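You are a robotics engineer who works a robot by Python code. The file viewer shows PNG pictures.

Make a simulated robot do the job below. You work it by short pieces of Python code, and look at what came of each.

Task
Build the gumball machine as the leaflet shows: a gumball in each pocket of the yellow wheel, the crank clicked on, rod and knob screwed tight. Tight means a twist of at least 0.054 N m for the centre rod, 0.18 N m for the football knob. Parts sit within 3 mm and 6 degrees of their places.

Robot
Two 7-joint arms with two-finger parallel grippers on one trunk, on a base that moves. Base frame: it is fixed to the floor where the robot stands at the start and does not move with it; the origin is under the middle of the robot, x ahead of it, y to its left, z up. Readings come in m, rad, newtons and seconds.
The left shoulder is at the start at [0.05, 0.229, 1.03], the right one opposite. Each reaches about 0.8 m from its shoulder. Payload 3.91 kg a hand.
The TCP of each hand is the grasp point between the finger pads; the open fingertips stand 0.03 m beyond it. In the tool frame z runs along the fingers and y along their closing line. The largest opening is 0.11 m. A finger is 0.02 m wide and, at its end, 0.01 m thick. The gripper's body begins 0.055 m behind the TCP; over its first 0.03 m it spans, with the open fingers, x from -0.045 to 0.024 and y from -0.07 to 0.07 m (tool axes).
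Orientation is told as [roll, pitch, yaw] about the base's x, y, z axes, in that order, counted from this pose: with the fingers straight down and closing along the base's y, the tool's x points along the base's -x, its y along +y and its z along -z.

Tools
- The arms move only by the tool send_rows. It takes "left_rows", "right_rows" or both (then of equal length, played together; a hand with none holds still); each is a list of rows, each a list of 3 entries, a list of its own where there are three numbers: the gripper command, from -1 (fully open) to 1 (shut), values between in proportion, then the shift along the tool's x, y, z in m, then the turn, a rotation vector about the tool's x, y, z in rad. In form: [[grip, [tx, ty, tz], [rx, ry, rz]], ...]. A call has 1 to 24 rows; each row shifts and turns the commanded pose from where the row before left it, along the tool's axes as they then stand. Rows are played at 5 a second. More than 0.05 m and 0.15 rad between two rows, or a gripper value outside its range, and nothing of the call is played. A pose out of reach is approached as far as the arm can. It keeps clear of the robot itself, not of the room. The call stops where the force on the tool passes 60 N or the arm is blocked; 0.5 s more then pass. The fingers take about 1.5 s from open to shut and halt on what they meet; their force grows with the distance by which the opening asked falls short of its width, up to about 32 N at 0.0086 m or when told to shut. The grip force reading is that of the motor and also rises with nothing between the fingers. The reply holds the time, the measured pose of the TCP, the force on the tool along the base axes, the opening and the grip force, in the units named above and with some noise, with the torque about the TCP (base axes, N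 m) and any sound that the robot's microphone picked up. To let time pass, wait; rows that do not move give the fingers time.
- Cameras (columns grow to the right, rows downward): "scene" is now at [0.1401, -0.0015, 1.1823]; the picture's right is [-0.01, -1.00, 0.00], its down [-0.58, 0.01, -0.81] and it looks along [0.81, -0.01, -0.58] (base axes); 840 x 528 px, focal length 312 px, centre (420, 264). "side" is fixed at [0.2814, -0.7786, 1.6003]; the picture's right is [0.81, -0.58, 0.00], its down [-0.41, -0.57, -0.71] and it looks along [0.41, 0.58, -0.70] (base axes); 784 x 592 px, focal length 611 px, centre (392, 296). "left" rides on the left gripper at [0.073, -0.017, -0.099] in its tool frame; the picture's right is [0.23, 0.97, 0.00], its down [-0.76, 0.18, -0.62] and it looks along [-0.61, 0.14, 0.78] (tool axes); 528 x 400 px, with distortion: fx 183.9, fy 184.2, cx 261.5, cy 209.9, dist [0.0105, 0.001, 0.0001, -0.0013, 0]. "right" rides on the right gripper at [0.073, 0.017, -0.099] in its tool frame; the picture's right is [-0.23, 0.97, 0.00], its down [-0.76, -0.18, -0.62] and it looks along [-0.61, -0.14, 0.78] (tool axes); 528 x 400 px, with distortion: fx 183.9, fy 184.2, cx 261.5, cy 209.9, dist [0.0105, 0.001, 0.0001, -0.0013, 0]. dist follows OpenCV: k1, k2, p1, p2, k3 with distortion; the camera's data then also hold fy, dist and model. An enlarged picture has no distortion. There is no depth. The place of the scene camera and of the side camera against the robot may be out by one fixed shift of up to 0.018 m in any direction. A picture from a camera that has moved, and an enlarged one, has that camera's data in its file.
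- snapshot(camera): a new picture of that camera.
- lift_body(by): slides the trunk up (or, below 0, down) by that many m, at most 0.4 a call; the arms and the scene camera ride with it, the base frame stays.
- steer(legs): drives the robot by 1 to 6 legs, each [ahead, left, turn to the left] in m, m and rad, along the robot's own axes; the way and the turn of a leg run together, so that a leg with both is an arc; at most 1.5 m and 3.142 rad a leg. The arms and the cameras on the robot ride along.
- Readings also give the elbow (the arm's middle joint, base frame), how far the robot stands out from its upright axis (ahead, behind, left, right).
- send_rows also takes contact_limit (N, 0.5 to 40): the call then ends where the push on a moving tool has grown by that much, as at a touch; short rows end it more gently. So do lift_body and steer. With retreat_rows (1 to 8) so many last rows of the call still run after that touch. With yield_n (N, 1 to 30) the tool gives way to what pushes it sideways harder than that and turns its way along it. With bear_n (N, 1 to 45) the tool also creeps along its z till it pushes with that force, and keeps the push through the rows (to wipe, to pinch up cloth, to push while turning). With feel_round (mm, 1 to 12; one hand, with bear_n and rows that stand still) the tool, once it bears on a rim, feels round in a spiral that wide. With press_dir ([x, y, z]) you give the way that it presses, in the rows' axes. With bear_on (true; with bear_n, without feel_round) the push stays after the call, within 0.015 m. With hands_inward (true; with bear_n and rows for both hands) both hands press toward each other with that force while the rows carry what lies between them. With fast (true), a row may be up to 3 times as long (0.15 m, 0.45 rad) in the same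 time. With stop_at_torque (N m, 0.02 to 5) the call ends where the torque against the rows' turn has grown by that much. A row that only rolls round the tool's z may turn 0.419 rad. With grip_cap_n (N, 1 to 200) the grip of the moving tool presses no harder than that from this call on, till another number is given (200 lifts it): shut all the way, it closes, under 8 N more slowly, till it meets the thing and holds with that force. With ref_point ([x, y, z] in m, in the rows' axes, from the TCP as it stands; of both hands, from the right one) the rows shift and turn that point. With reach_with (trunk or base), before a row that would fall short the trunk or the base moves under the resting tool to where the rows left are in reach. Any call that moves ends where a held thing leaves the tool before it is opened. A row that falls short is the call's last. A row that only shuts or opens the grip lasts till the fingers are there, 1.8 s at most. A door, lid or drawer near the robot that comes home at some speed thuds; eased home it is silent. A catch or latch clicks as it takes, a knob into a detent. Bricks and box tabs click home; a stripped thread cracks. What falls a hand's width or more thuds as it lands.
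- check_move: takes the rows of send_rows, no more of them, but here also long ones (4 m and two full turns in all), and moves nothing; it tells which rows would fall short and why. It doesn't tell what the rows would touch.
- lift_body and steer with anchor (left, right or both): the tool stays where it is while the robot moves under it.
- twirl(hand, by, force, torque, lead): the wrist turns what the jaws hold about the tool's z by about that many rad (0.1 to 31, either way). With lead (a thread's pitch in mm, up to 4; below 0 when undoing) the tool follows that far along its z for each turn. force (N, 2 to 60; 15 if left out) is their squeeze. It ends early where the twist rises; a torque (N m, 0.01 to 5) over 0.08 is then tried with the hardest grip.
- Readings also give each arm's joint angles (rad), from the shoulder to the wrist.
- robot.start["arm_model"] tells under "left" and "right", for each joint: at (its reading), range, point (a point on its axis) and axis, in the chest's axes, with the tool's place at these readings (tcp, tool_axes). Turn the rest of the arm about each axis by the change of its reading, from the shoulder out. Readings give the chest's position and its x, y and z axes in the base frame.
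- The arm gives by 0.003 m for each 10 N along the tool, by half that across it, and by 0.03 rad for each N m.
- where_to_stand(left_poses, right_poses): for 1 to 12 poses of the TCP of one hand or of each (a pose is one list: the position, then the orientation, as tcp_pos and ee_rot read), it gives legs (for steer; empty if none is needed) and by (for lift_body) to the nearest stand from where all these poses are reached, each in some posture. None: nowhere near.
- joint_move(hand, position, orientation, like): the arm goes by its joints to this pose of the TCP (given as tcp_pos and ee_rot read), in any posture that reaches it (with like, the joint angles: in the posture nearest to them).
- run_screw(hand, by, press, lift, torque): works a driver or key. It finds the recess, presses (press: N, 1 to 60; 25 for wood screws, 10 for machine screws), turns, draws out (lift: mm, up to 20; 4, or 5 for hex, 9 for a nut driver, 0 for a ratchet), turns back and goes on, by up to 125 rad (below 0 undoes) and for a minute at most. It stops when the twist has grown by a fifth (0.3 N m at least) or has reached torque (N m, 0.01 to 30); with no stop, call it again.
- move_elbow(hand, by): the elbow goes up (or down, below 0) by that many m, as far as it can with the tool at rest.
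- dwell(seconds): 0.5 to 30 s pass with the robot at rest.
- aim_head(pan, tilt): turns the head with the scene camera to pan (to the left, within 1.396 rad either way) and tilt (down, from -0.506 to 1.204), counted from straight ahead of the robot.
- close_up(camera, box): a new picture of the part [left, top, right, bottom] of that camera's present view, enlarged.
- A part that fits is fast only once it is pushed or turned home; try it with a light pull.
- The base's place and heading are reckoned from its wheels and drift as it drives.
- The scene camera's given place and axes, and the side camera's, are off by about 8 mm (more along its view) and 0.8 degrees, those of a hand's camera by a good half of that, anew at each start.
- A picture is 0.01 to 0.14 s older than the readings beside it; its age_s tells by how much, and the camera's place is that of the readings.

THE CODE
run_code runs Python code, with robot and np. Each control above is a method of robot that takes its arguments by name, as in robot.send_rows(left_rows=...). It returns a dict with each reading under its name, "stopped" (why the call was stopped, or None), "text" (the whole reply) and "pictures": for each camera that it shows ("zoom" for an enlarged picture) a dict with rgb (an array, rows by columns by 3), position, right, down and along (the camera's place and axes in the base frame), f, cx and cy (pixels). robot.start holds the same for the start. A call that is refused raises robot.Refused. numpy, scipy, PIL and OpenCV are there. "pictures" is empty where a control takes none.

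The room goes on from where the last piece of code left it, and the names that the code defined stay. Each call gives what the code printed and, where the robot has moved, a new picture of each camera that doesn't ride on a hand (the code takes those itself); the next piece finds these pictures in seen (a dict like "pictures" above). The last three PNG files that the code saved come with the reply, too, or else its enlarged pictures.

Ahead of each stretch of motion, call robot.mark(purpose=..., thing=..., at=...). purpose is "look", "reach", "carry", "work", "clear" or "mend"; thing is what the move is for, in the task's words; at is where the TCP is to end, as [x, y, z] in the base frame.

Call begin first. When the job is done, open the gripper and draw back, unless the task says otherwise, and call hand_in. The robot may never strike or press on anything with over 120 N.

Request:
begin()

```text
The code runs in /workdir/runs/start0.
time_s: 0.0
left_tcp_pos: [0.3803, 0.307, 1.0662]
left_ee_rot: [0.001, -0.004, 0.0]
left_wrist_force: [0.3, -0.8, 0.5]
left_wrist_torque: [-0.01, -0.01, 0.0]
left_opening: 0.1098
left_grip_force: 0.1
left_joint angles: [-0.246, 2.3, 0.578, 1.81, 2.307, -1.6, 0.559]
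left_elbow: [0.1174, 0.4537, 1.2331]
right_tcp_pos: [0.4151, -0.0349, 1.0492]
right_ee_rot: [-0.001, -0.001, 0.0]
right_wrist_force: [-0.3, -1.3, 0.3]
right_wrist_torque: [-0.03, 0.0, 0.01]
right_opening: 0.1102
right_grip_force: 0.0
right_joint angles: [1.806, 0.276, -1.189, 1.552, -1.33, 2.011, -1.768]
right_elbow: [0.3415, -0.2983, 1.1081]
trunk travel left (down, up): [-0.25, 0.253]
robot x, y, heading: [0.0002, -0.0004, 0.006]
stands out: [0.46, 0.295, 0.528, 0.362]
chest position: [-0.0012, 0.0002, 1.0293]
chest axes: [[1.0, 0.0, 0.0], [0.0, 1.0, 0.0], [0.0, 0.0, 1.0]]
head pan, tilt: [-0.014, 0.625]
at 0 s; pictures: scene, side
```

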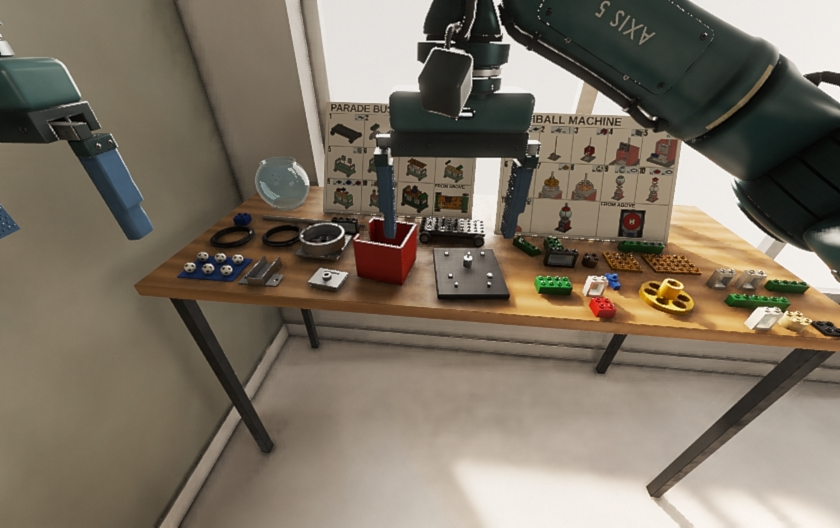

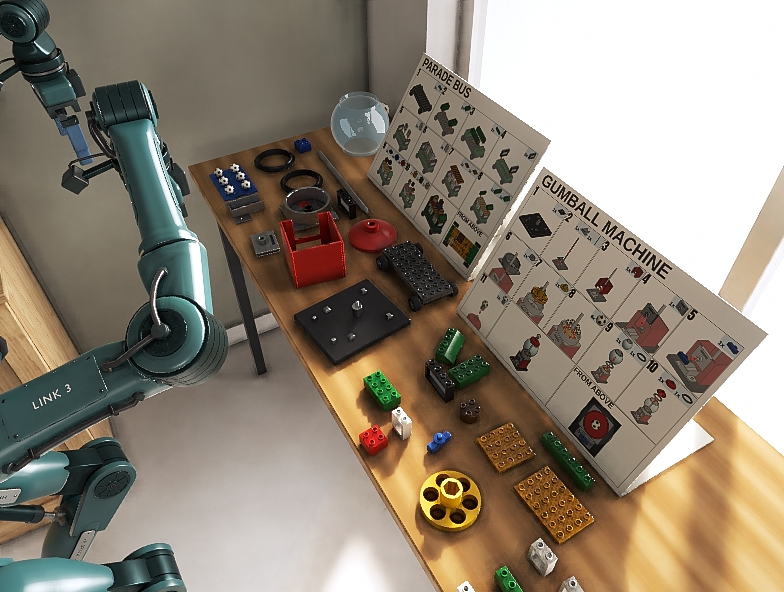

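```python
print(robot.start.keys())
import json
print({k:(v if k not in('pictures',) else None) for k,v in robot.start.items()})
for n,p in robot.start['pictures'].items():
    print(n,{k:(v if k!='rgb' else v.shape) for k,v in p.items()})
r=robot.close_up(camera='side',box=[450,160,780,500])
print(r['text'])
r=robot.close_up(camera='scene',box=[490,105,690,250])
```

```text
dict_keys(['stopped', 'text', 'time_s', 'left_tcp_pos', 'left_ee_rot', 'left_wrist_force', 'left_wrist_torque', 'left_opening', 'left_grip_force', 'left_joint angles', 'left_elbow', 'right_tcp_pos', 'right_ee_rot', 'right_wrist_force', 'right_wrist_torque', 'right_opening', 'right_grip_force', 'right_joint angles', 'right_elbow', 'trunk travel left (down, up)', 'robot x, y, heading', 'stands out', 'chest position', 'chest axes', 'head pan, tilt', 'pictures', 'arm_model'])
{'stopped': None, 'text': 'time_s: 0.0\nleft_tcp_pos: [0.3803, 0.307, 1.0662]\nleft_ee_rot: [0.001, -0.004, 0.0]\nleft_wrist_force: [0.3, -0.8, 0.5]\nleft_wrist_torque: [-0.01, -0.01, 0.0]\nleft_opening: 0.1098\nleft_grip_force: 0.1\nleft_joint angles: [-0.246, 2.3, 0.578, 1.81, 2.307, -1.6, 0.559]\nleft_elbow: [0.1174, 0.4537, 1.2331]\nright_tcp_pos: [0.4151, -0.0349, 1.0492]\nright_ee_rot: [-0.001, -0.001, 0.0]\nright_wrist_force: [-0.3, -1.3, 0.3]\nright_wrist_torque: [-0.03, 0.0, 0.01]\nright_opening: 0.1102\nright_grip_force: 0.0\nright_joint angles: [1.806, 0.276, -1.189, 1.552, -1.33, 2.011, -1.768]\nright_elbow: [0.3415, -0.2983, 1.1081]\ntrunk travel left (down, up): [-0.25, 0.253]\nrobot x, y, heading: [0.0002, -0.0004, 0.006]\nstands out: [0.46, 0.295, 0.528, 0.362]\nchest position: [-0.0012, 0.0002, 1.0293]\nchest axes: [[1.0, 0.0, 0.0], [0.0, 1.0, 0.0], [0.0, 0.0, 1.0]]\nhead pan, tilt: [-0.014, 0.625]', 'time_s': 0.0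, 'left_tcp_pos': [0.3803, 0.307, 1.0662], 'left_ee_rot': [0.001, -0.004, 0.0], 'left_wrist_force': [0.3, -0.8, 0.5], 'left_wrist_torque': [-0.01, -0.01, 0.0], 'left_opening': 0.1098, 'left_grip_force': 0.1, 'left_joint angles': [-0.246, 2.3, 0.578, 1.81, 2.307, -1.6, 0.559], 'left_elbow': [0.1174, 0.4537, 1.2331], 'right_tcp_pos': [0.4151, -0.0349, 1.0492], 'right_ee_rot': [-0.001, -0.001, 0.0], 'right_wrist_force': [-0.3, -1.3, 0.3], 'right_wrist_torque': [-0.03, 0.0, 0.01], 'right_opening': 0.1102, 'right_grip_force': 0.0, 'right_joint angles': [1.806, 0.276, -1.189, 1.552, -1.33, 2.011, -1.768], 'right_elbow': [0.3415, -0.2983, 1.1081], 'trunk travel left (down, up)': [-0.25, 0.253], 'robot x, y, heading': [0.0002, -0.0004, 0.006], 'stands out': [0.46, 0.295, 0.528, 0.362], 'chest position': [-0.0012, 0.0002, 1.0293], 'chest axes': [[1.0, 0.0, 0.0], [0.0, 1.0, 0.0], [0.0, 0.0, 1.0]], 'head pan, tilt': [-0.014, 0.625], 'pictures': None, 'arm_model': {'left': {'at': [-0.24609, 2.29965, 0.57701, 1.81026, 2.3075, -1.60012, 0.55833], 'range': [[-1.15192, 2.96706], [-0.40143, 2.56563], [-2.56563, 2.56563], [0.03491, 2.51327], [-2.86234, 2.86234], [-2.00713, 2.00713], [-3.00197, 3.00197]], 'point': [[0.05, 0.1646, 0.0], [0.05, 0.229, 0.0], [0.0651, 0.2984, 0.0601], [0.1185, 0.453, 0.2041], [0.2074, 0.4149, 0.2206], [0.3803, 0.3068, 0.2271], [0.3804, 0.3068, 0.1721]], 'axis': [[0.0, -1.0, 0.0], [0.9699, 0.0, -0.2436], [-0.1623, -0.7459, -0.646], [0.3768, 0.5582, -0.7392], [-0.8475, 0.5299, -0.0318], [-0.5301, -0.8479, -0.0016], [-0.003, 0.0, 1.0]], 'slides': [False, False, False, False, False, False, False], 'tcp': [0.3808, 0.3068, 0.0371], 'tool_axes': [[-1.0, 0.0004, -0.003], [0.0004, 1.0, 0.0], [0.003, 0.0, -1.0]]}, 'right': {'at': [1.80607, 0.27576, -1.18944, 1.55125, -1.32959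, 2.00992, -1.76784], 'range': [[-1.15192, 2.96706], [-0.40143, 2.56563], [-2.56563, 2.56563], [0.03491, 2.51327], [-2.86234, 2.86234], [-2.00713, 2.00713], [-3.00197, 3.00197]], 'point': [[0.05, -0.1646, 0.0], [0.05, -0.229, 0.0], [0.137, -0.2543, 0.0209], [0.3433, -0.2955, 0.078], [0.3789, -0.2161, 0.1231], [0.415, -0.035, 0.2098], [0.415, -0.035, 0.1548]], 'axis': [[0.0, -1.0, 0.0], [0.2331, 0.0, -0.9724], [0.9357, -0.2722, 0.2243], [-0.3149, -0.3582, 0.8789], [0.1771, 0.8876, 0.4252], [-0.9807, 0.1957, 0.0001], [-0.0001, 0.0, -1.0]], 'slides': [False, False, False, False, False, False, False], 'tcp': [0.415, -0.035, 0.0198], 'tool_axes': [[-1.0, -0.0001, 0.0001], [-0.0001, 1.0, 0.0], [-0.0001, 0.0, -1.0]]}}}
scene {'position': array([ 0.1401, -0.0015,  1.1823]), 'right': array([-0.0135, -0.9999,  0.    ]), 'down': array([-0.5842,  0.0079, -0.8116]), 'along': array([ 0.8115, -0.011 , -0.5843]), 'f': 312.2, 'cx': 420.0, 'cy': 264.0, 'age_s': 0.039, 'rgb': (528, 840, 3)}
right {'position': array([ 0.3416, -0.0177,  1.15  ]), 'right': array([2.269e-01, 9.740e-01, 2.000e-04]), 'down': array([ 0.7625, -0.1777,  0.6222]), 'along': array([ 0.606 , -0.1411, -0.7829]), 'f': 183.9, 'cx': 261.5, 'cy': 209.9, 'fy': 184.2, 'dist': array([ 0.0105,  0.001 ,  0.0001, -0.0013,  0.    ]), 'model': 'radial', 'age_s': 0.023, 'rgb': (400, 528, 3)}
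left {'position': array([0.3081, 0.2888, 1.166 ]), 'right': array([-2.271e-01,  9.739e-01, -5.000e-04]), 'down': array([0.7603, 0.1775, 0.6249]), 'along': array([ 0.6087,  0.1416, -0.7807]), 'f': 183.9, 'cx': 261.5, 'cy': 209.9, 'fy': 184.2, 'dist': array([ 0.0105,  0.001 ,  0.0001, -0.0013,  0.    ]), 'model': 'radial', 'age_s': 0.023, 'rgb': (400, 528, 3)}
side {'position': array([ 0.2814, -0.7786,  1.6003]), 'right': array([ 0.8144, -0.5803,  0.    ]), 'down': array([-0.4077, -0.5722, -0.7116]), 'along': array([ 0.413 ,  0.5795, -0.7026]), 'f': 611.2, 'cx': 392.0, 'cy': 296.0, 'age_s': 0.046, 'rgb': (592, 784, 3)}
1.74 times; it has an f, cx and cy of its own
at 0 s; pictures: 002_zoom.png, 003_zoom.png
```

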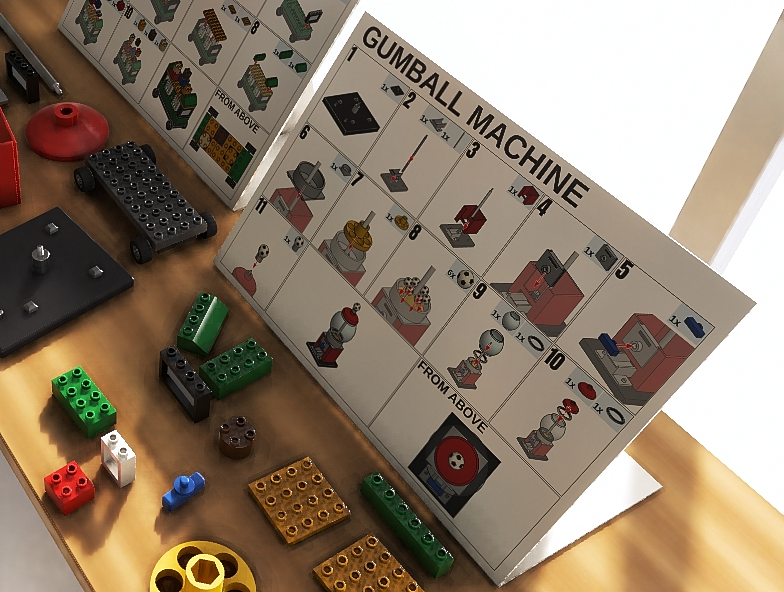

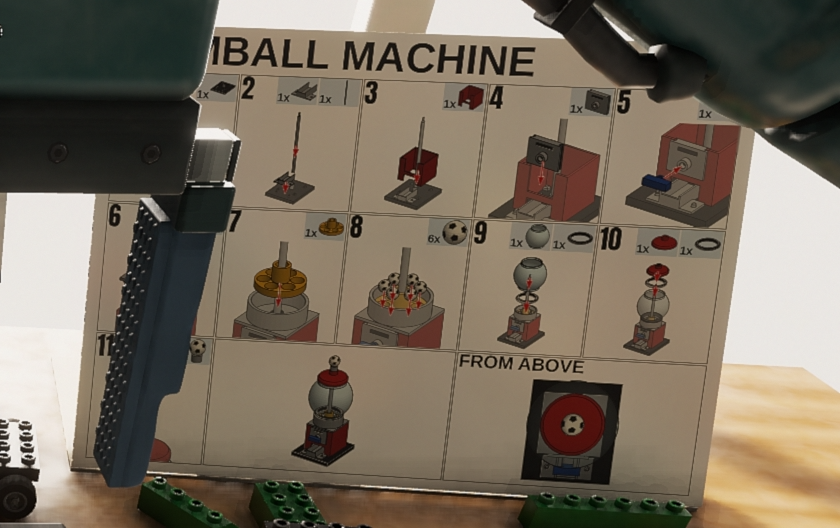

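```python
from PIL import Image
def zoom(cam,box,name=None):
    r=robot.close_up(camera=cam,box=box)
    p=r['pictures']['zoom']
    if name: Image.fromarray(p['rgb']).save(name)
    return p
a=zoom('scene',[540,120,610,164]);b=zoom('scene',[600,120,680,170]);c=zoom('scene',[540,155,610,199]); d=zoom('scene',[600,155,680,205])
Image.fromarray(np.vstack([a['rgb'],b['rgb']])).save('a.png')
Image.fromarray(np.vstack([c['rgb'],d['rgb']])).save('b.png')
a=zoom('scene',[540,190,660,245]);Image.fromarray(a['rgb']).save('c.png')
```

```text
at 0 s; pictures: a.png, b.png, c.png
```

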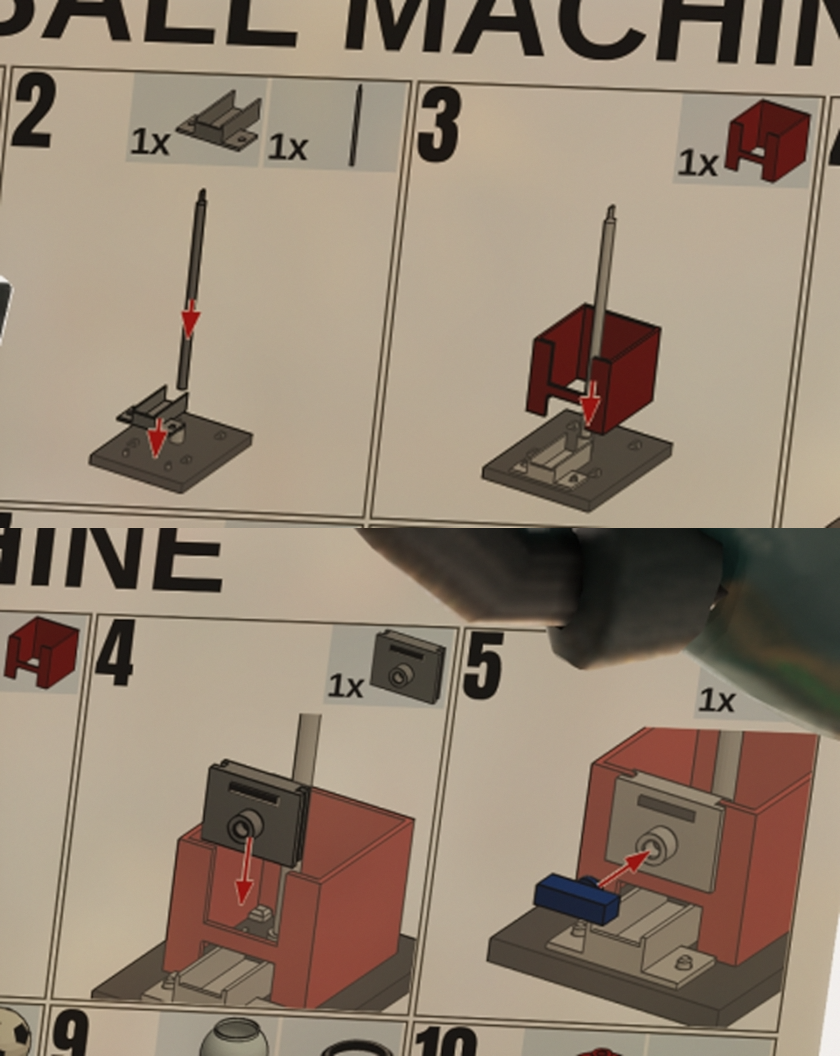

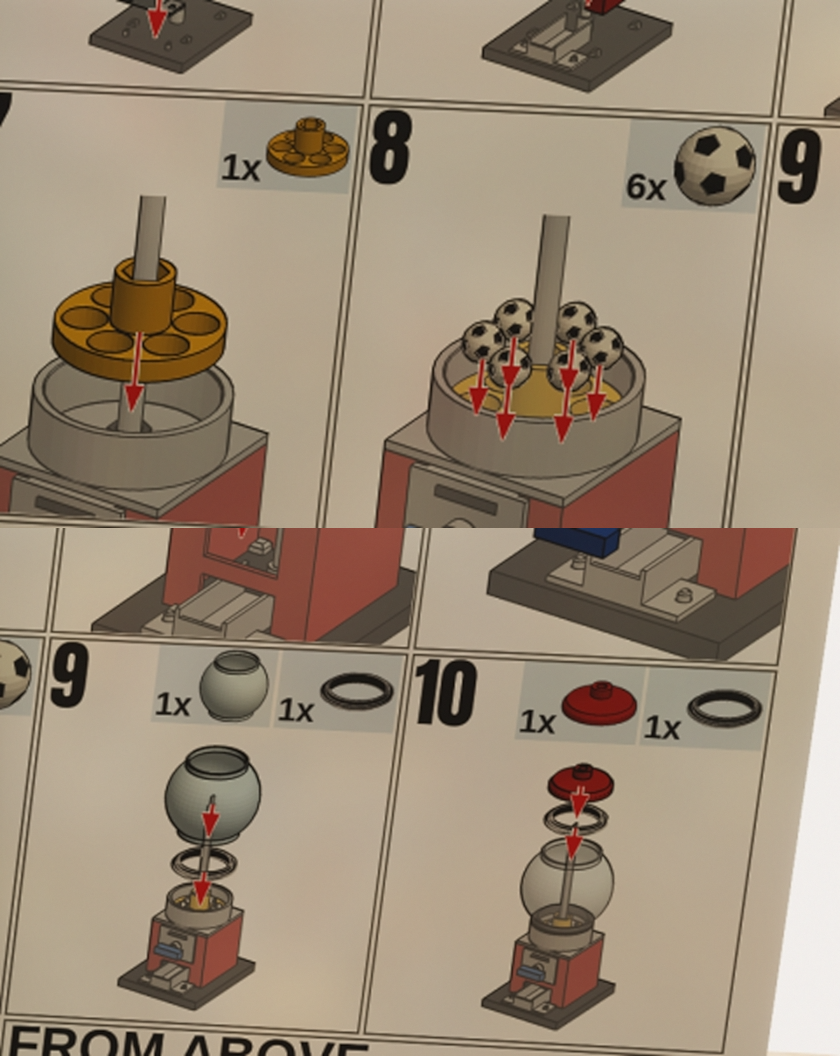

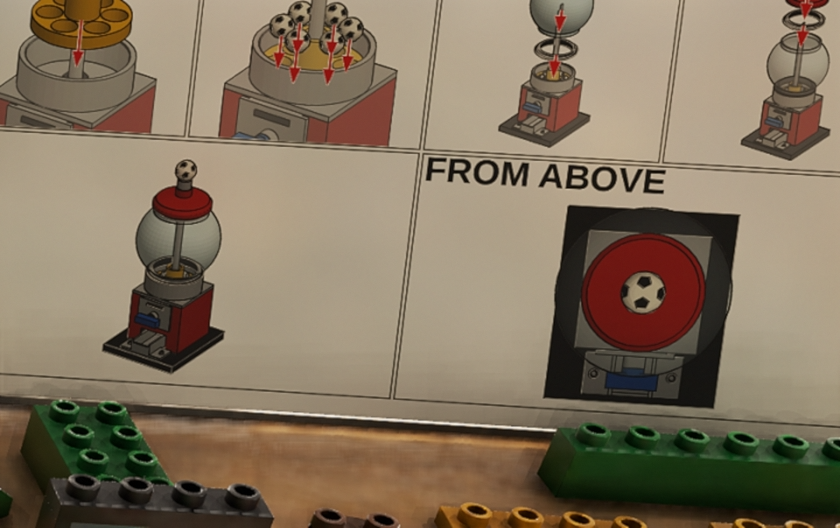

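```python
a=zoom('side',[470,240,570,315]);b=zoom('side',[455,275,555,350]);c=zoom('side',[505,185,605,260]); d=zoom('side',[665,310,765,400])
Image.fromarray(np.vstack([a['rgb'],b['rgb']])).save('a.png')
Image.fromarray(np.vstack([c['rgb'],d['rgb']])).save('b.png')
```

```text
at 0 s; pictures: a.png, b.png
```

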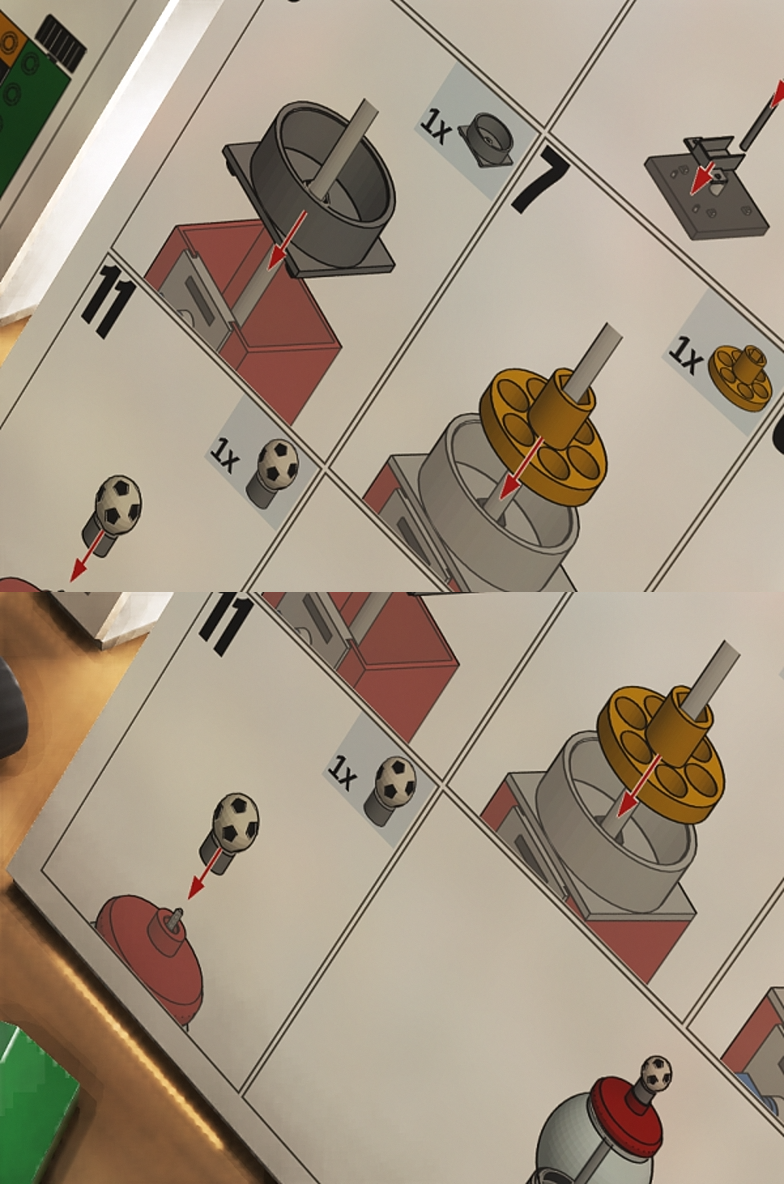

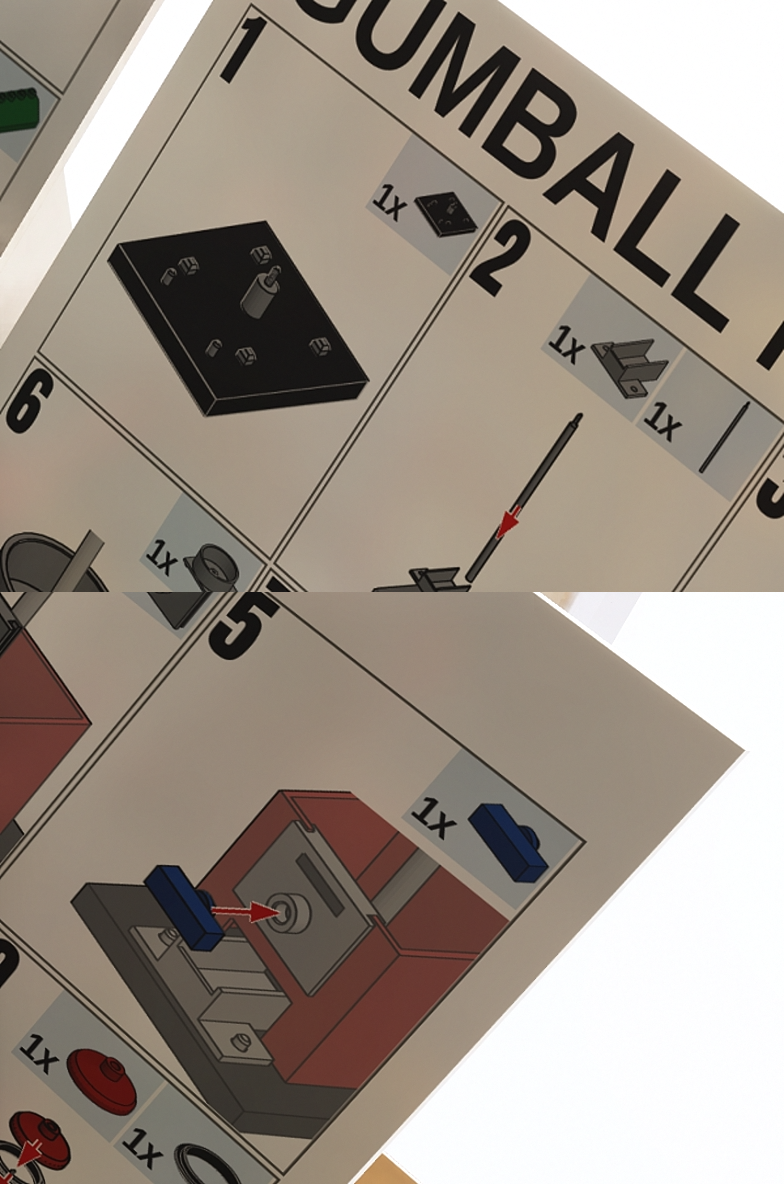

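```python
a=zoom('side',[190,130,330,235],'a.png');b=zoom('side',[270,180,410,285],'b.png');c=zoom('side',[280,270,420,375],'c.png')
```

```text
at 0 s; pictures: a.png, b.png, c.png
```

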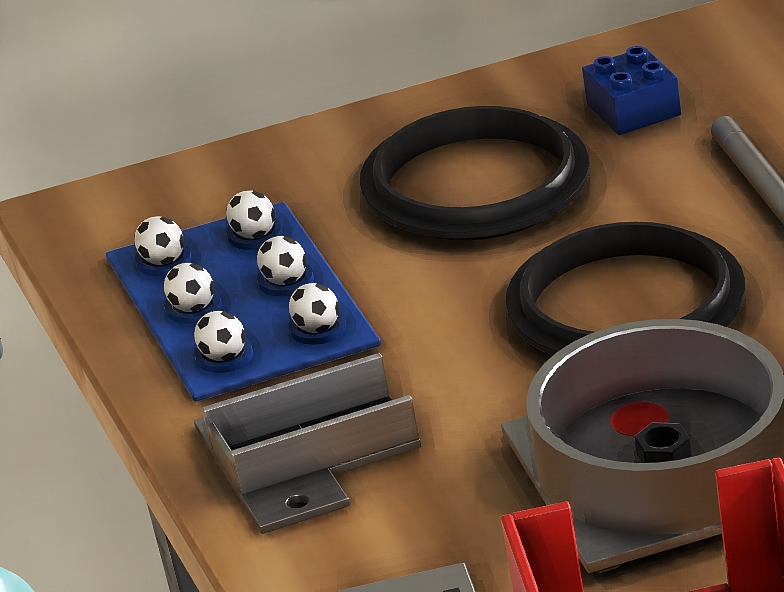

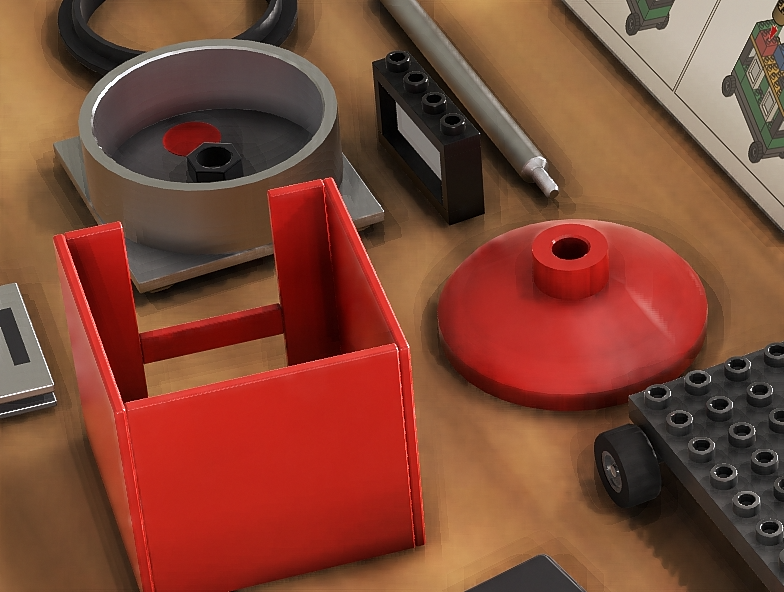

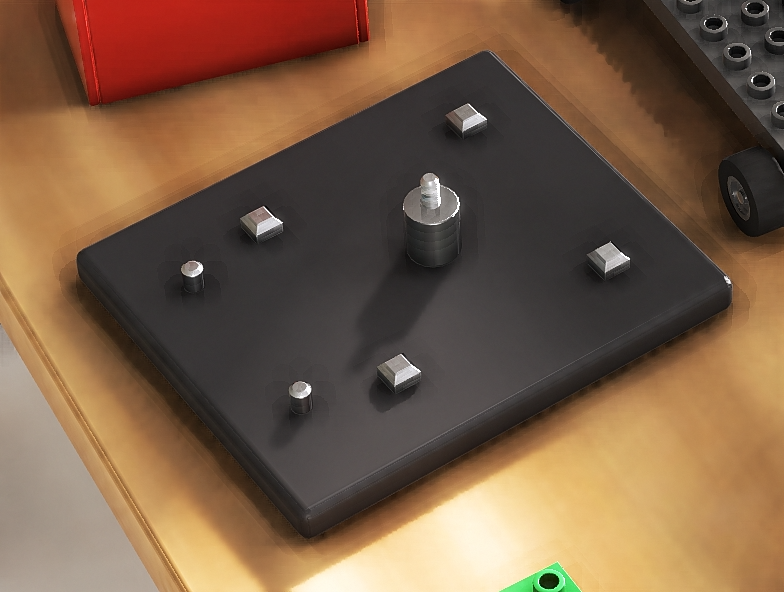

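```python
a=zoom('scene',[170,205,310,293],'a.png');b=zoom('scene',[285,205,425,293],'b.png');c=zoom('scene',[400,215,540,303],'c.png')
```

```text
at 0 s; pictures: a.png, b.png, c.png
```

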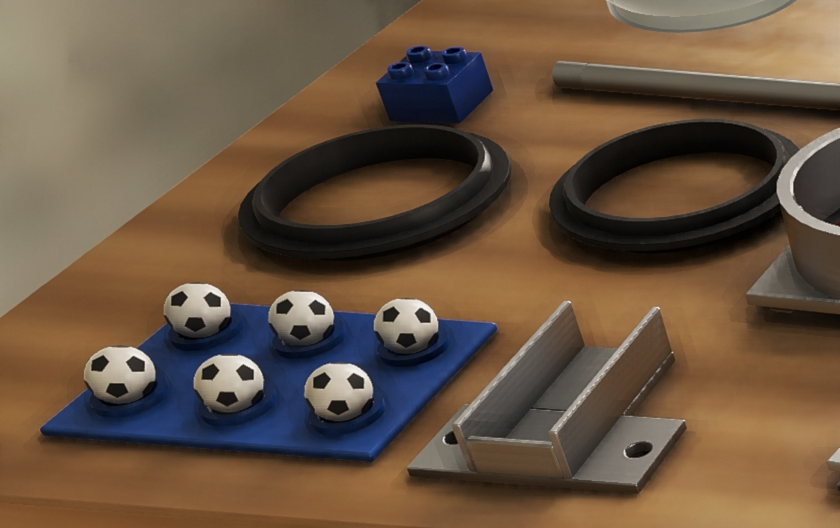

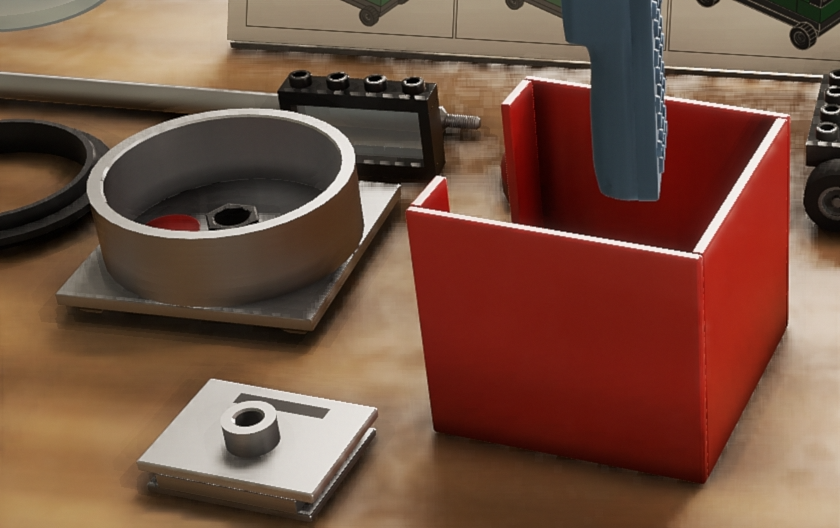

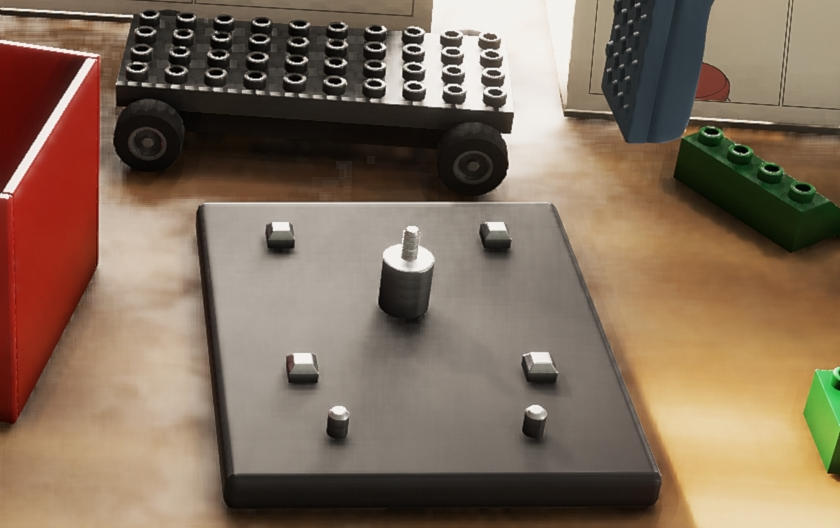

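```python
a=zoom('scene',[570,240,710,328],'a.png');b=zoom('scene',[700,255,840,343],'b.png')
l=robot.snapshot(camera='left')['pictures']['left'];r=robot.snapshot(camera='right')['pictures']['right']
Image.fromarray(np.hstack([l['rgb'],r['rgb']])).resize((1584,600),Image.LANCZOS).save('c.png')
```

```text
at 0 s; pictures: a.png, b.png, c.png
```

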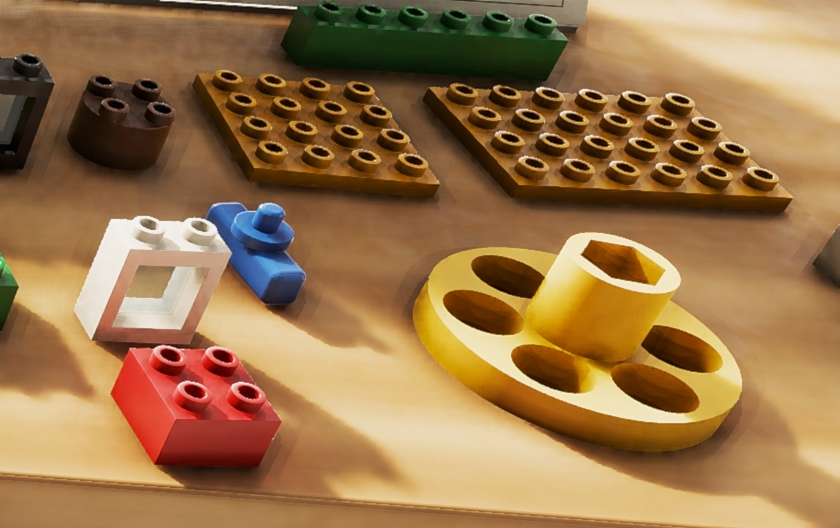

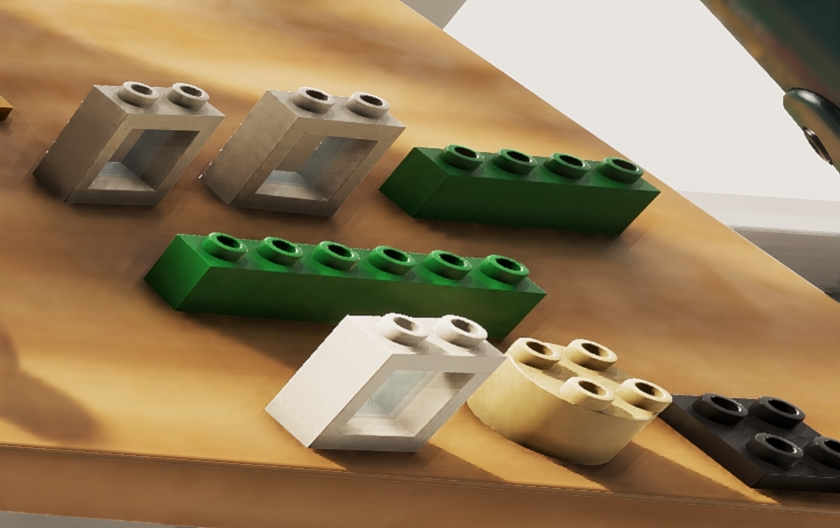

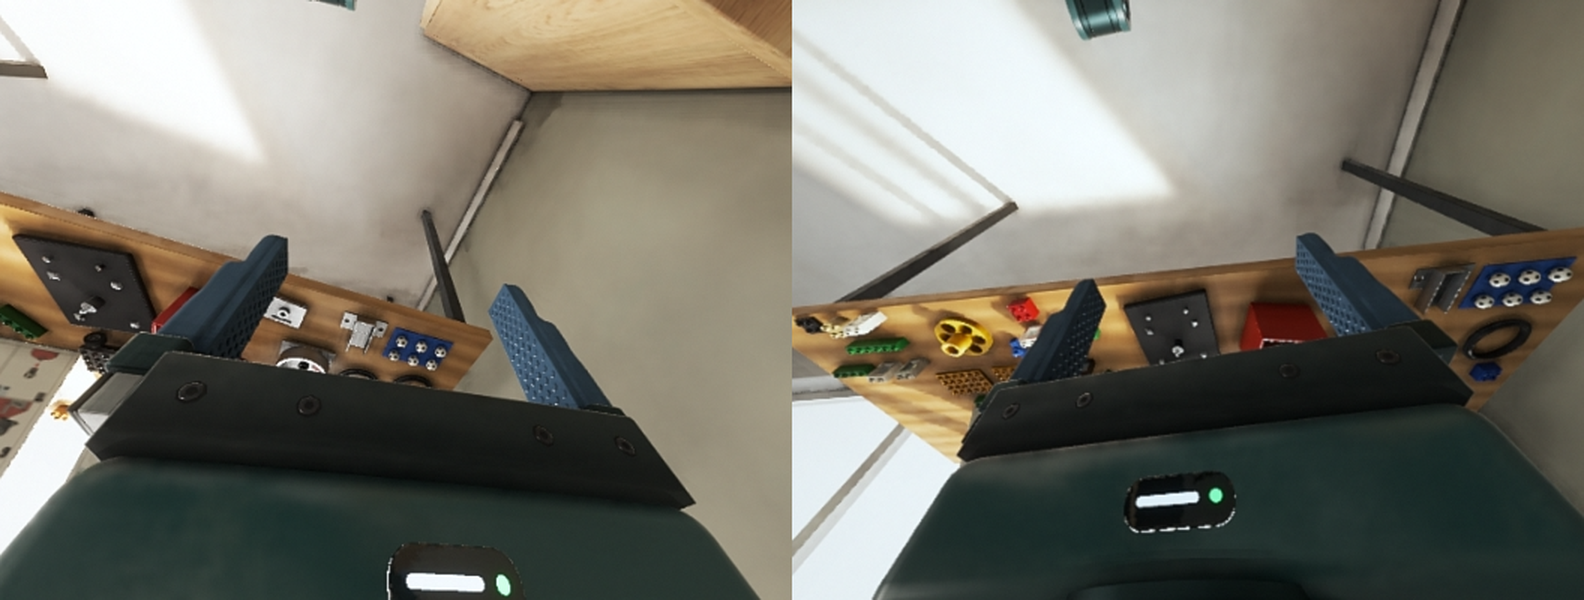

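```python
a=zoom('right',[0,170,130,270],'a.png');b=zoom('side',[400,450,600,592],'b.png'); c=zoom('side',[310,70,430,170],'c.png')
```

```text
at 0 s; pictures: a.png, b.png, c.png
```

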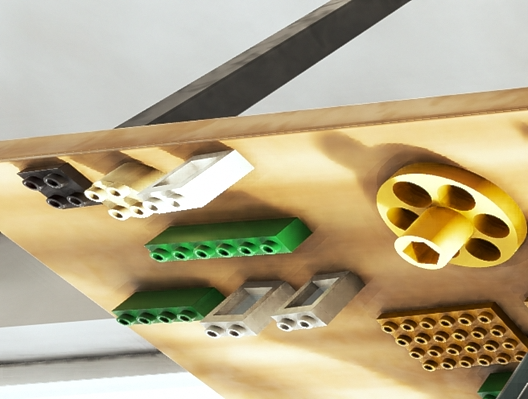

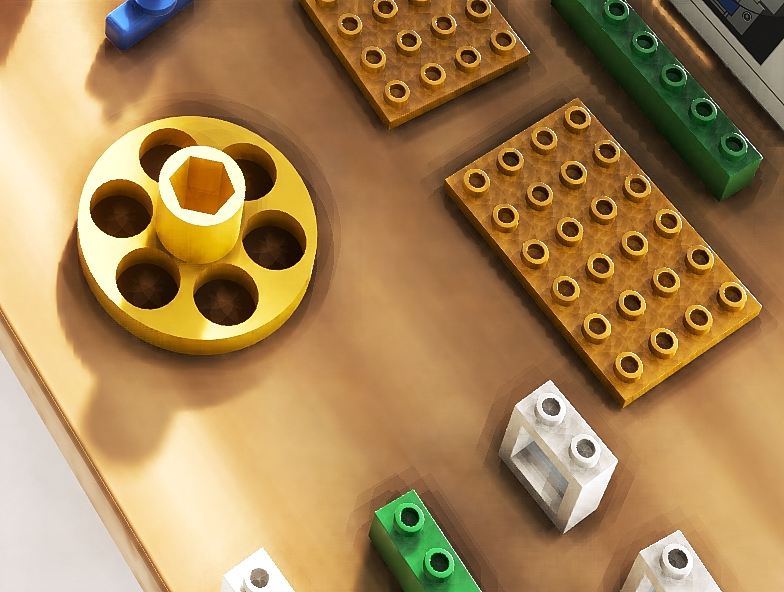

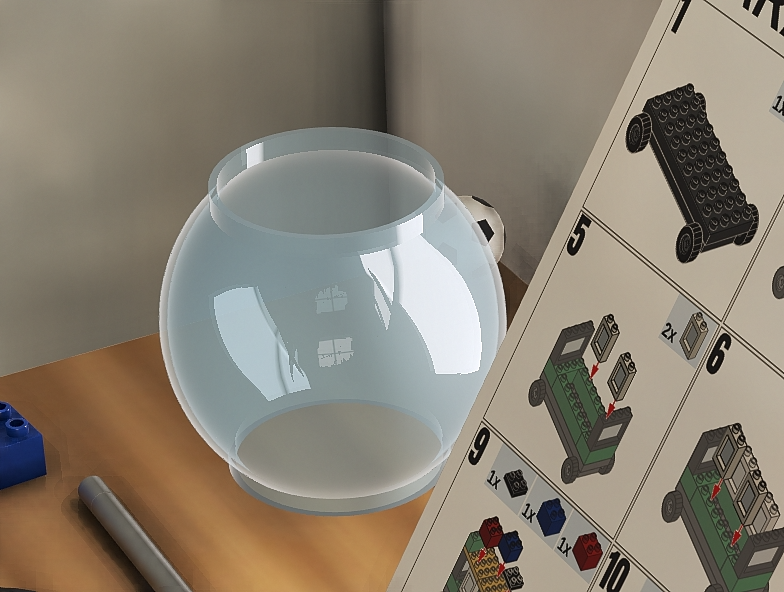

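```python
a=zoom('scene',[230,145,350,225],'a.png');b=zoom('side',[355,85,405,135],'b.png'); c=zoom('side',[225,195,305,275],'c.png')
```

```text
at 0 s; pictures: a.png, b.png, c.png
```

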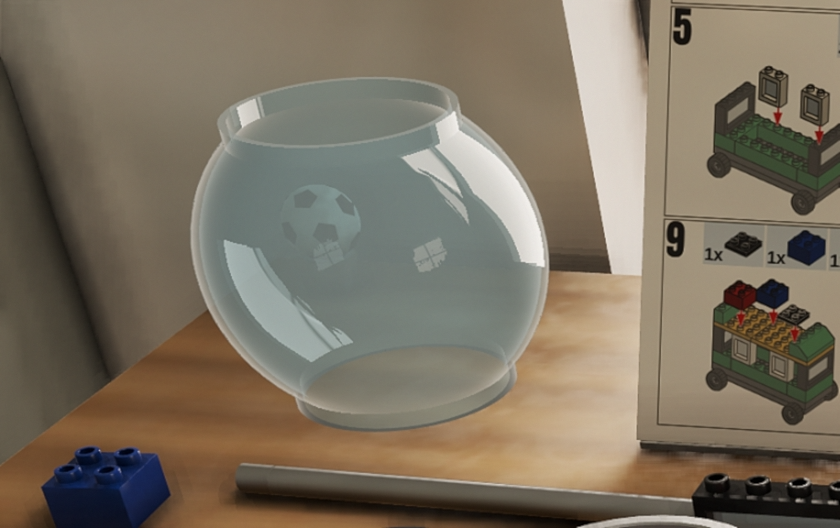

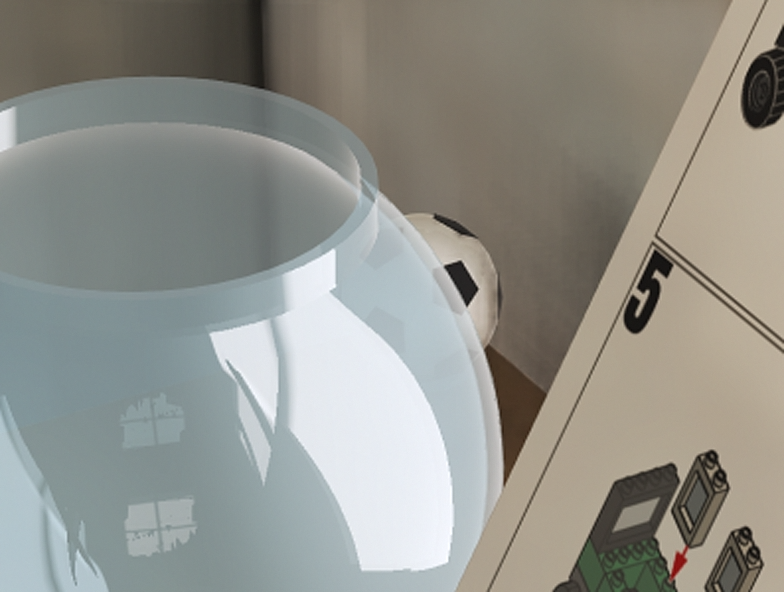

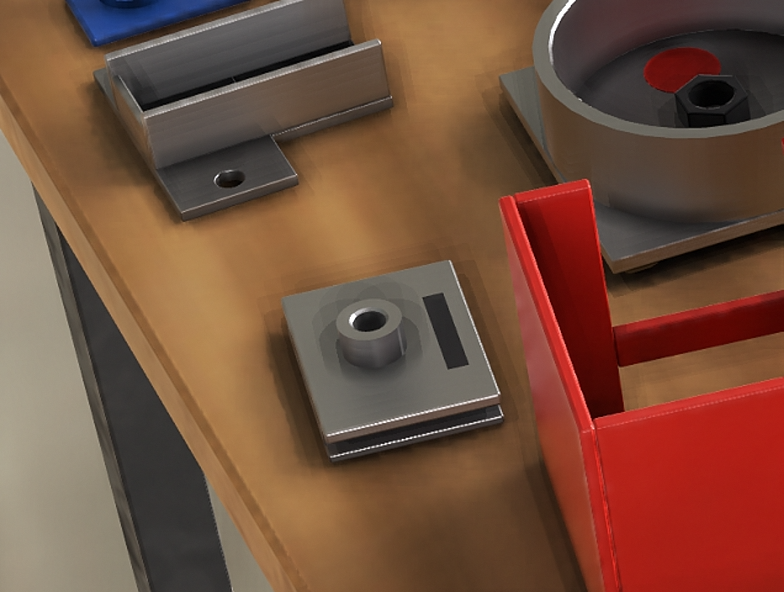

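```python
import cv2, copy
from scipy.spatial.transform import Rotation as Rot
from scipy.optimize import least_squares
np.set_printoptions(precision=4,suppress=True,linewidth=150)
Z={}
def zoom(cam,box,name=None,save=True):
    r=robot.close_up(camera=cam,box=[float(b) for b in box])
    p=r['pictures']['zoom']; p['cam']=cam
    if name:
        Z[name]=p
        if save: Image.fromarray(p['rgb']).save(name+'.png')
    return p
def ray(p,u,v):
    x=(u-p['cx'])/p['f']; y=(v-p['cy'])/p.get('fy',p['f'])
    d=p['right']*x+p['down']*y+p['along']
    return np.array(p['position']),d/np.linalg.norm(d)
def tri(obs):
    A=np.zeros((3,3));b=np.zeros(3);R=[]
    for p,u,v in obs:
        o,d=ray(p,u,v);M=np.eye(3)-np.outer(d,d);A+=M;b+=M@o;R.append((o,M))
    X=np.linalg.solve(A,b)
    return X,np.array([np.linalg.norm(M@(X-o)) for o,M in R])
def onz(p,u,v,z):
    o,d=ray(p,u,v);return o+d*(z-o[2])/d[2]
def proj(p,X):
    D=np.asarray(X)-p['position'];z=D@p['along']
    return np.stack([p['cx']+p['f']*(D@p['right'])/z,p['cy']+p.get('fy',p['f'])*(D@p['down'])/z],-1)
zoom('side',[190,130,330,235],'sA',0);zoom('side',[270,180,410,285],'sB',0);zoom('side',[280,270,420,375],'sC',0)
zoom('scene',[170,205,310,293],'cA',0);zoom('scene',[285,205,425,293],'cB',0);zoom('scene',[400,215,540,303],'cC',0)
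zoom('scene',[570,240,710,328],'cD',0);zoom('side',[400,450,600,592],'sD',0);zoom('side',[310,70,430,170],'sE',0);zoom('scene',[230,145,350,225],'cE',0)
zoom('side',[355,85,405,135],'sF',0);zoom('side',[225,195,305,275],'sG',0)
for k in Z: print(k,{a:b for a,b in Z[k].items() if a in('f','cx','cy','along')})
P={'stud':[('sC',430,178),('cC',411,229)],'pinL':[('sC',192,267),('cC',338,411)],'pinR':[('sC',300,387),('cC',535,410)],
'bFL':[('sC',261,216),('cC',302,359)],'bFR':[('sC',399,364),('cC',539,358)],'bBL':[('sC',466,113),('cC',280,228)],'bBR':[('sC',609,252),('cC',495,228)],
'ball1':[('sA',159,240),('cA',120,375)],'ball3':[('sA',219,335),('cA',338,391)],'ball4':[('sA',251,214),('cA',197,311)],'ball6':[('sA',314,307),('cA',406,326)],
'chuteholeR':[('sA',296,501),('cA',638,450)],'hex':[('sB',214,157),('cB',232,215)],'rodtip':[('sB',555,192),('cB',480,123)],'rodend':[('sA',722,127),('cA',556,74)],
'boxFRtop':[('sB',120,412),('cB',703,257)],'boxFRbot':[('sC',95,104),('cB',706,483)],'boxFLtop':[('sB',55,237),('cB',408,209)],'boxBRtop':[('sB',408,346),('cB',789,116)],'boxBLtop':[('sB',333,179),('cB',527,77)],
'boss':[('sG',368,320),('cB',249,415)],'wheelhub':[('sD',202,184),('cD',623,263)],'knob':[('sF',432,283),('cE',321,224)],'globetop':[('sE',327,181),('cE',338,111)],'globebot':[('sE',338,465),('cE',406,390)]}
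for k,o in P.items(): print(k,*tri([(Z[a],u,v) for a,u,v in o]))
```

```text
sA {'along': array([ 0.413 ,  0.5795, -0.7026]), 'f': 3422.5, 'cx': 1131.2, 'cy': 931.6}
sB {'along': array([ 0.413 ,  0.5795, -0.7026]), 'f': 3422.5, 'cx': 683.2, 'cy': 651.6}
sC {'along': array([ 0.413 ,  0.5795, -0.7026]), 'f': 3422.5, 'cx': 627.2, 'cy': 147.6}
cA {'along': array([ 0.8115, -0.011 , -0.5843]), 'f': 1873.2, 'cx': 1500.0, 'cy': 354.0}
cB {'along': array([ 0.8115, -0.011 , -0.5843]), 'f': 1873.2, 'cx': 810.0, 'cy': 354.0}
cC {'along': array([ 0.8115, -0.011 , -0.5843]), 'f': 1873.2, 'cx': 120.0, 'cy': 294.0}
cD {'along': array([ 0.8115, -0.011 , -0.5843]), 'f': 1873.2, 'cx': -900.0, 'cy': 144.0}
sD {'along': array([ 0.413 ,  0.5795, -0.7026]), 'f': 2395.7, 'cx': -31.4, 'cy': -568.3}
sE {'along': array([ 0.413 ,  0.5795, -0.7026]), 'f': 3618.1, 'cx': 522.2, 'cy': 1337.9}
cE {'along': array([ 0.8115, -0.011 , -0.5843]), 'f': 2060.5, 'cx': 1278.0, 'cy': 785.4}
sF {'along': array([ 0.413 ,  0.5795, -0.7026]), 'f': 7236.1, 'cx': 534.1, 'cy': 2498.2}
sG {'along': array([ 0.413 ,  0.5795, -0.7026]), 'f': 4522.6, 'cx': 1331.8, 'cy': 747.4}
stud [ 0.6801 -0.1099  0.8204] [0. 0.]
pinL [ 0.608  -0.0787  0.7973] [0.0008 0.0008]
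pinR [ 0.6093 -0.1427  0.7965] [0.0003 0.0003]
bFL [ 0.6389 -0.0699  0.7949] [0.0006 0.0006]
bFR [ 0.6408 -0.1504  0.7935] [0.0001 0.0001]
bBL [ 0.7201 -0.0689  0.7945] [0.0001 0.0001]
bBR [ 0.7223 -0.1495  0.793 ] [0.0008 0.0008]
ball1 [0.6626 0.4625 0.7982] [0.0037 0.0037]
ball3 [0.6543 0.3851 0.797 ] [0.0034 0.0034]
ball4 [0.7028 0.4589 0.7975] [0.0034 0.0034]
ball6 [0.6946 0.3811 0.7962] [0.0029 0.0029]
chuteholeR [0.6367 0.281  0.7846] [0.0029 0.0029]
hex [0.7633 0.2133 0.8004] [0.0017 0.0017]
rodtip [0.8697 0.1337 0.7835] [0. 0.]
rodend [0.9078 0.4144 0.7877] [0.0022 0.0022]
boxFRtop [0.627  0.0245 0.8681] [0.0008 0.0008]
boxFRbot [0.6284 0.0266 0.7764] [0.0008 0.0008]
boxFLtop [0.6535 0.1191 0.8694] [0.0014 0.0014]
boxBRtop [ 0.7217 -0.0018  0.8668] [0.0004 0.0004]
boxBLtop [0.7497 0.0924 0.8675] [0.0003 0.0003]
boss [0.6324 0.1761 0.8022] [0.0025 0.0025]
wheelhub [ 0.5913 -0.486   0.8084] [0.0017 0.0017]
knob [1.1351 0.4585 0.8132] [0.0009 0.0009]
globetop [1.0104 0.3801 0.9071] [0.0003 0.0003]
globebot [1.0113 0.3824 0.7782] [0.0025 0.0025]
at 0 s; pictures: 038_zoom.png, 039_zoom.png, 040_zoom.png
```

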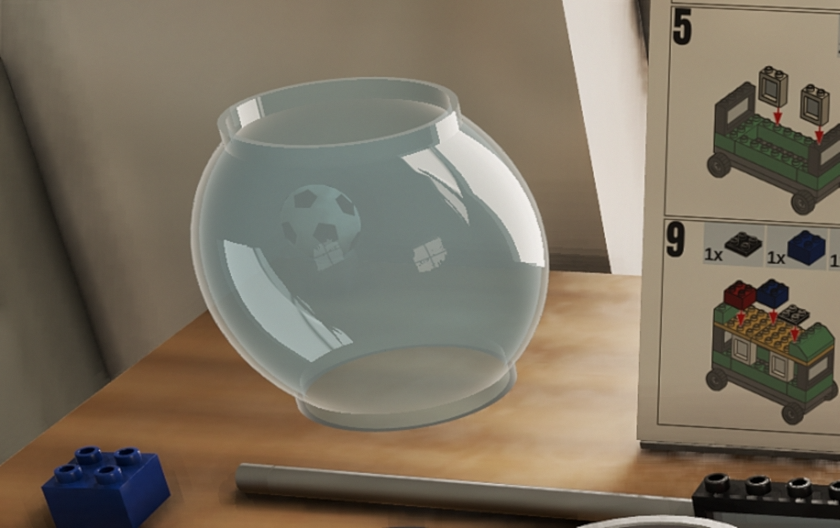

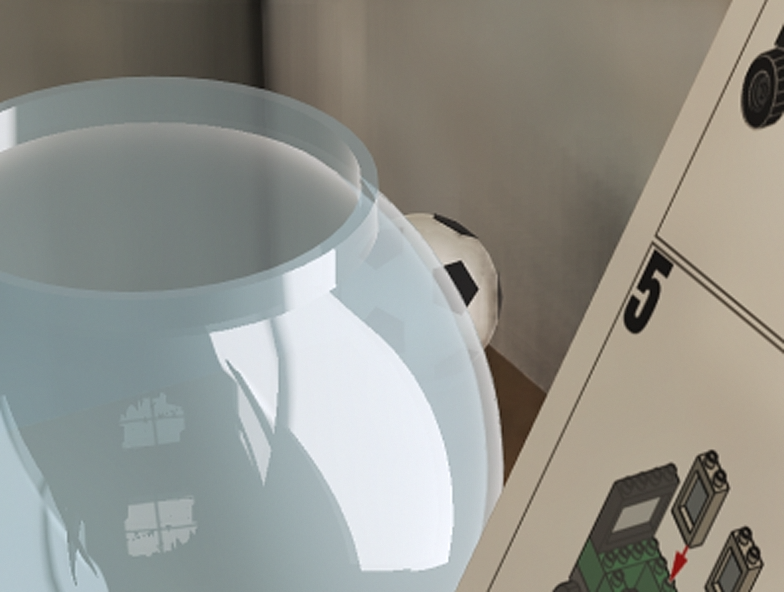

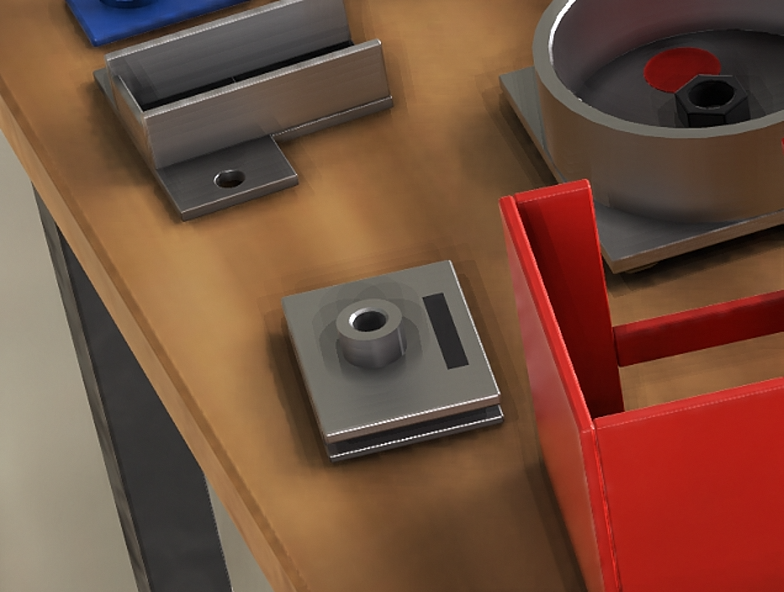

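```python
zoom('side',[0,330,340,592],'sR');zoom('side',[0,0,260,210],'sH');zoom('scene',[330,10,590,250],'cH')
```

```text
at 0 s; pictures: sR.png, sH.png, cH.png
```

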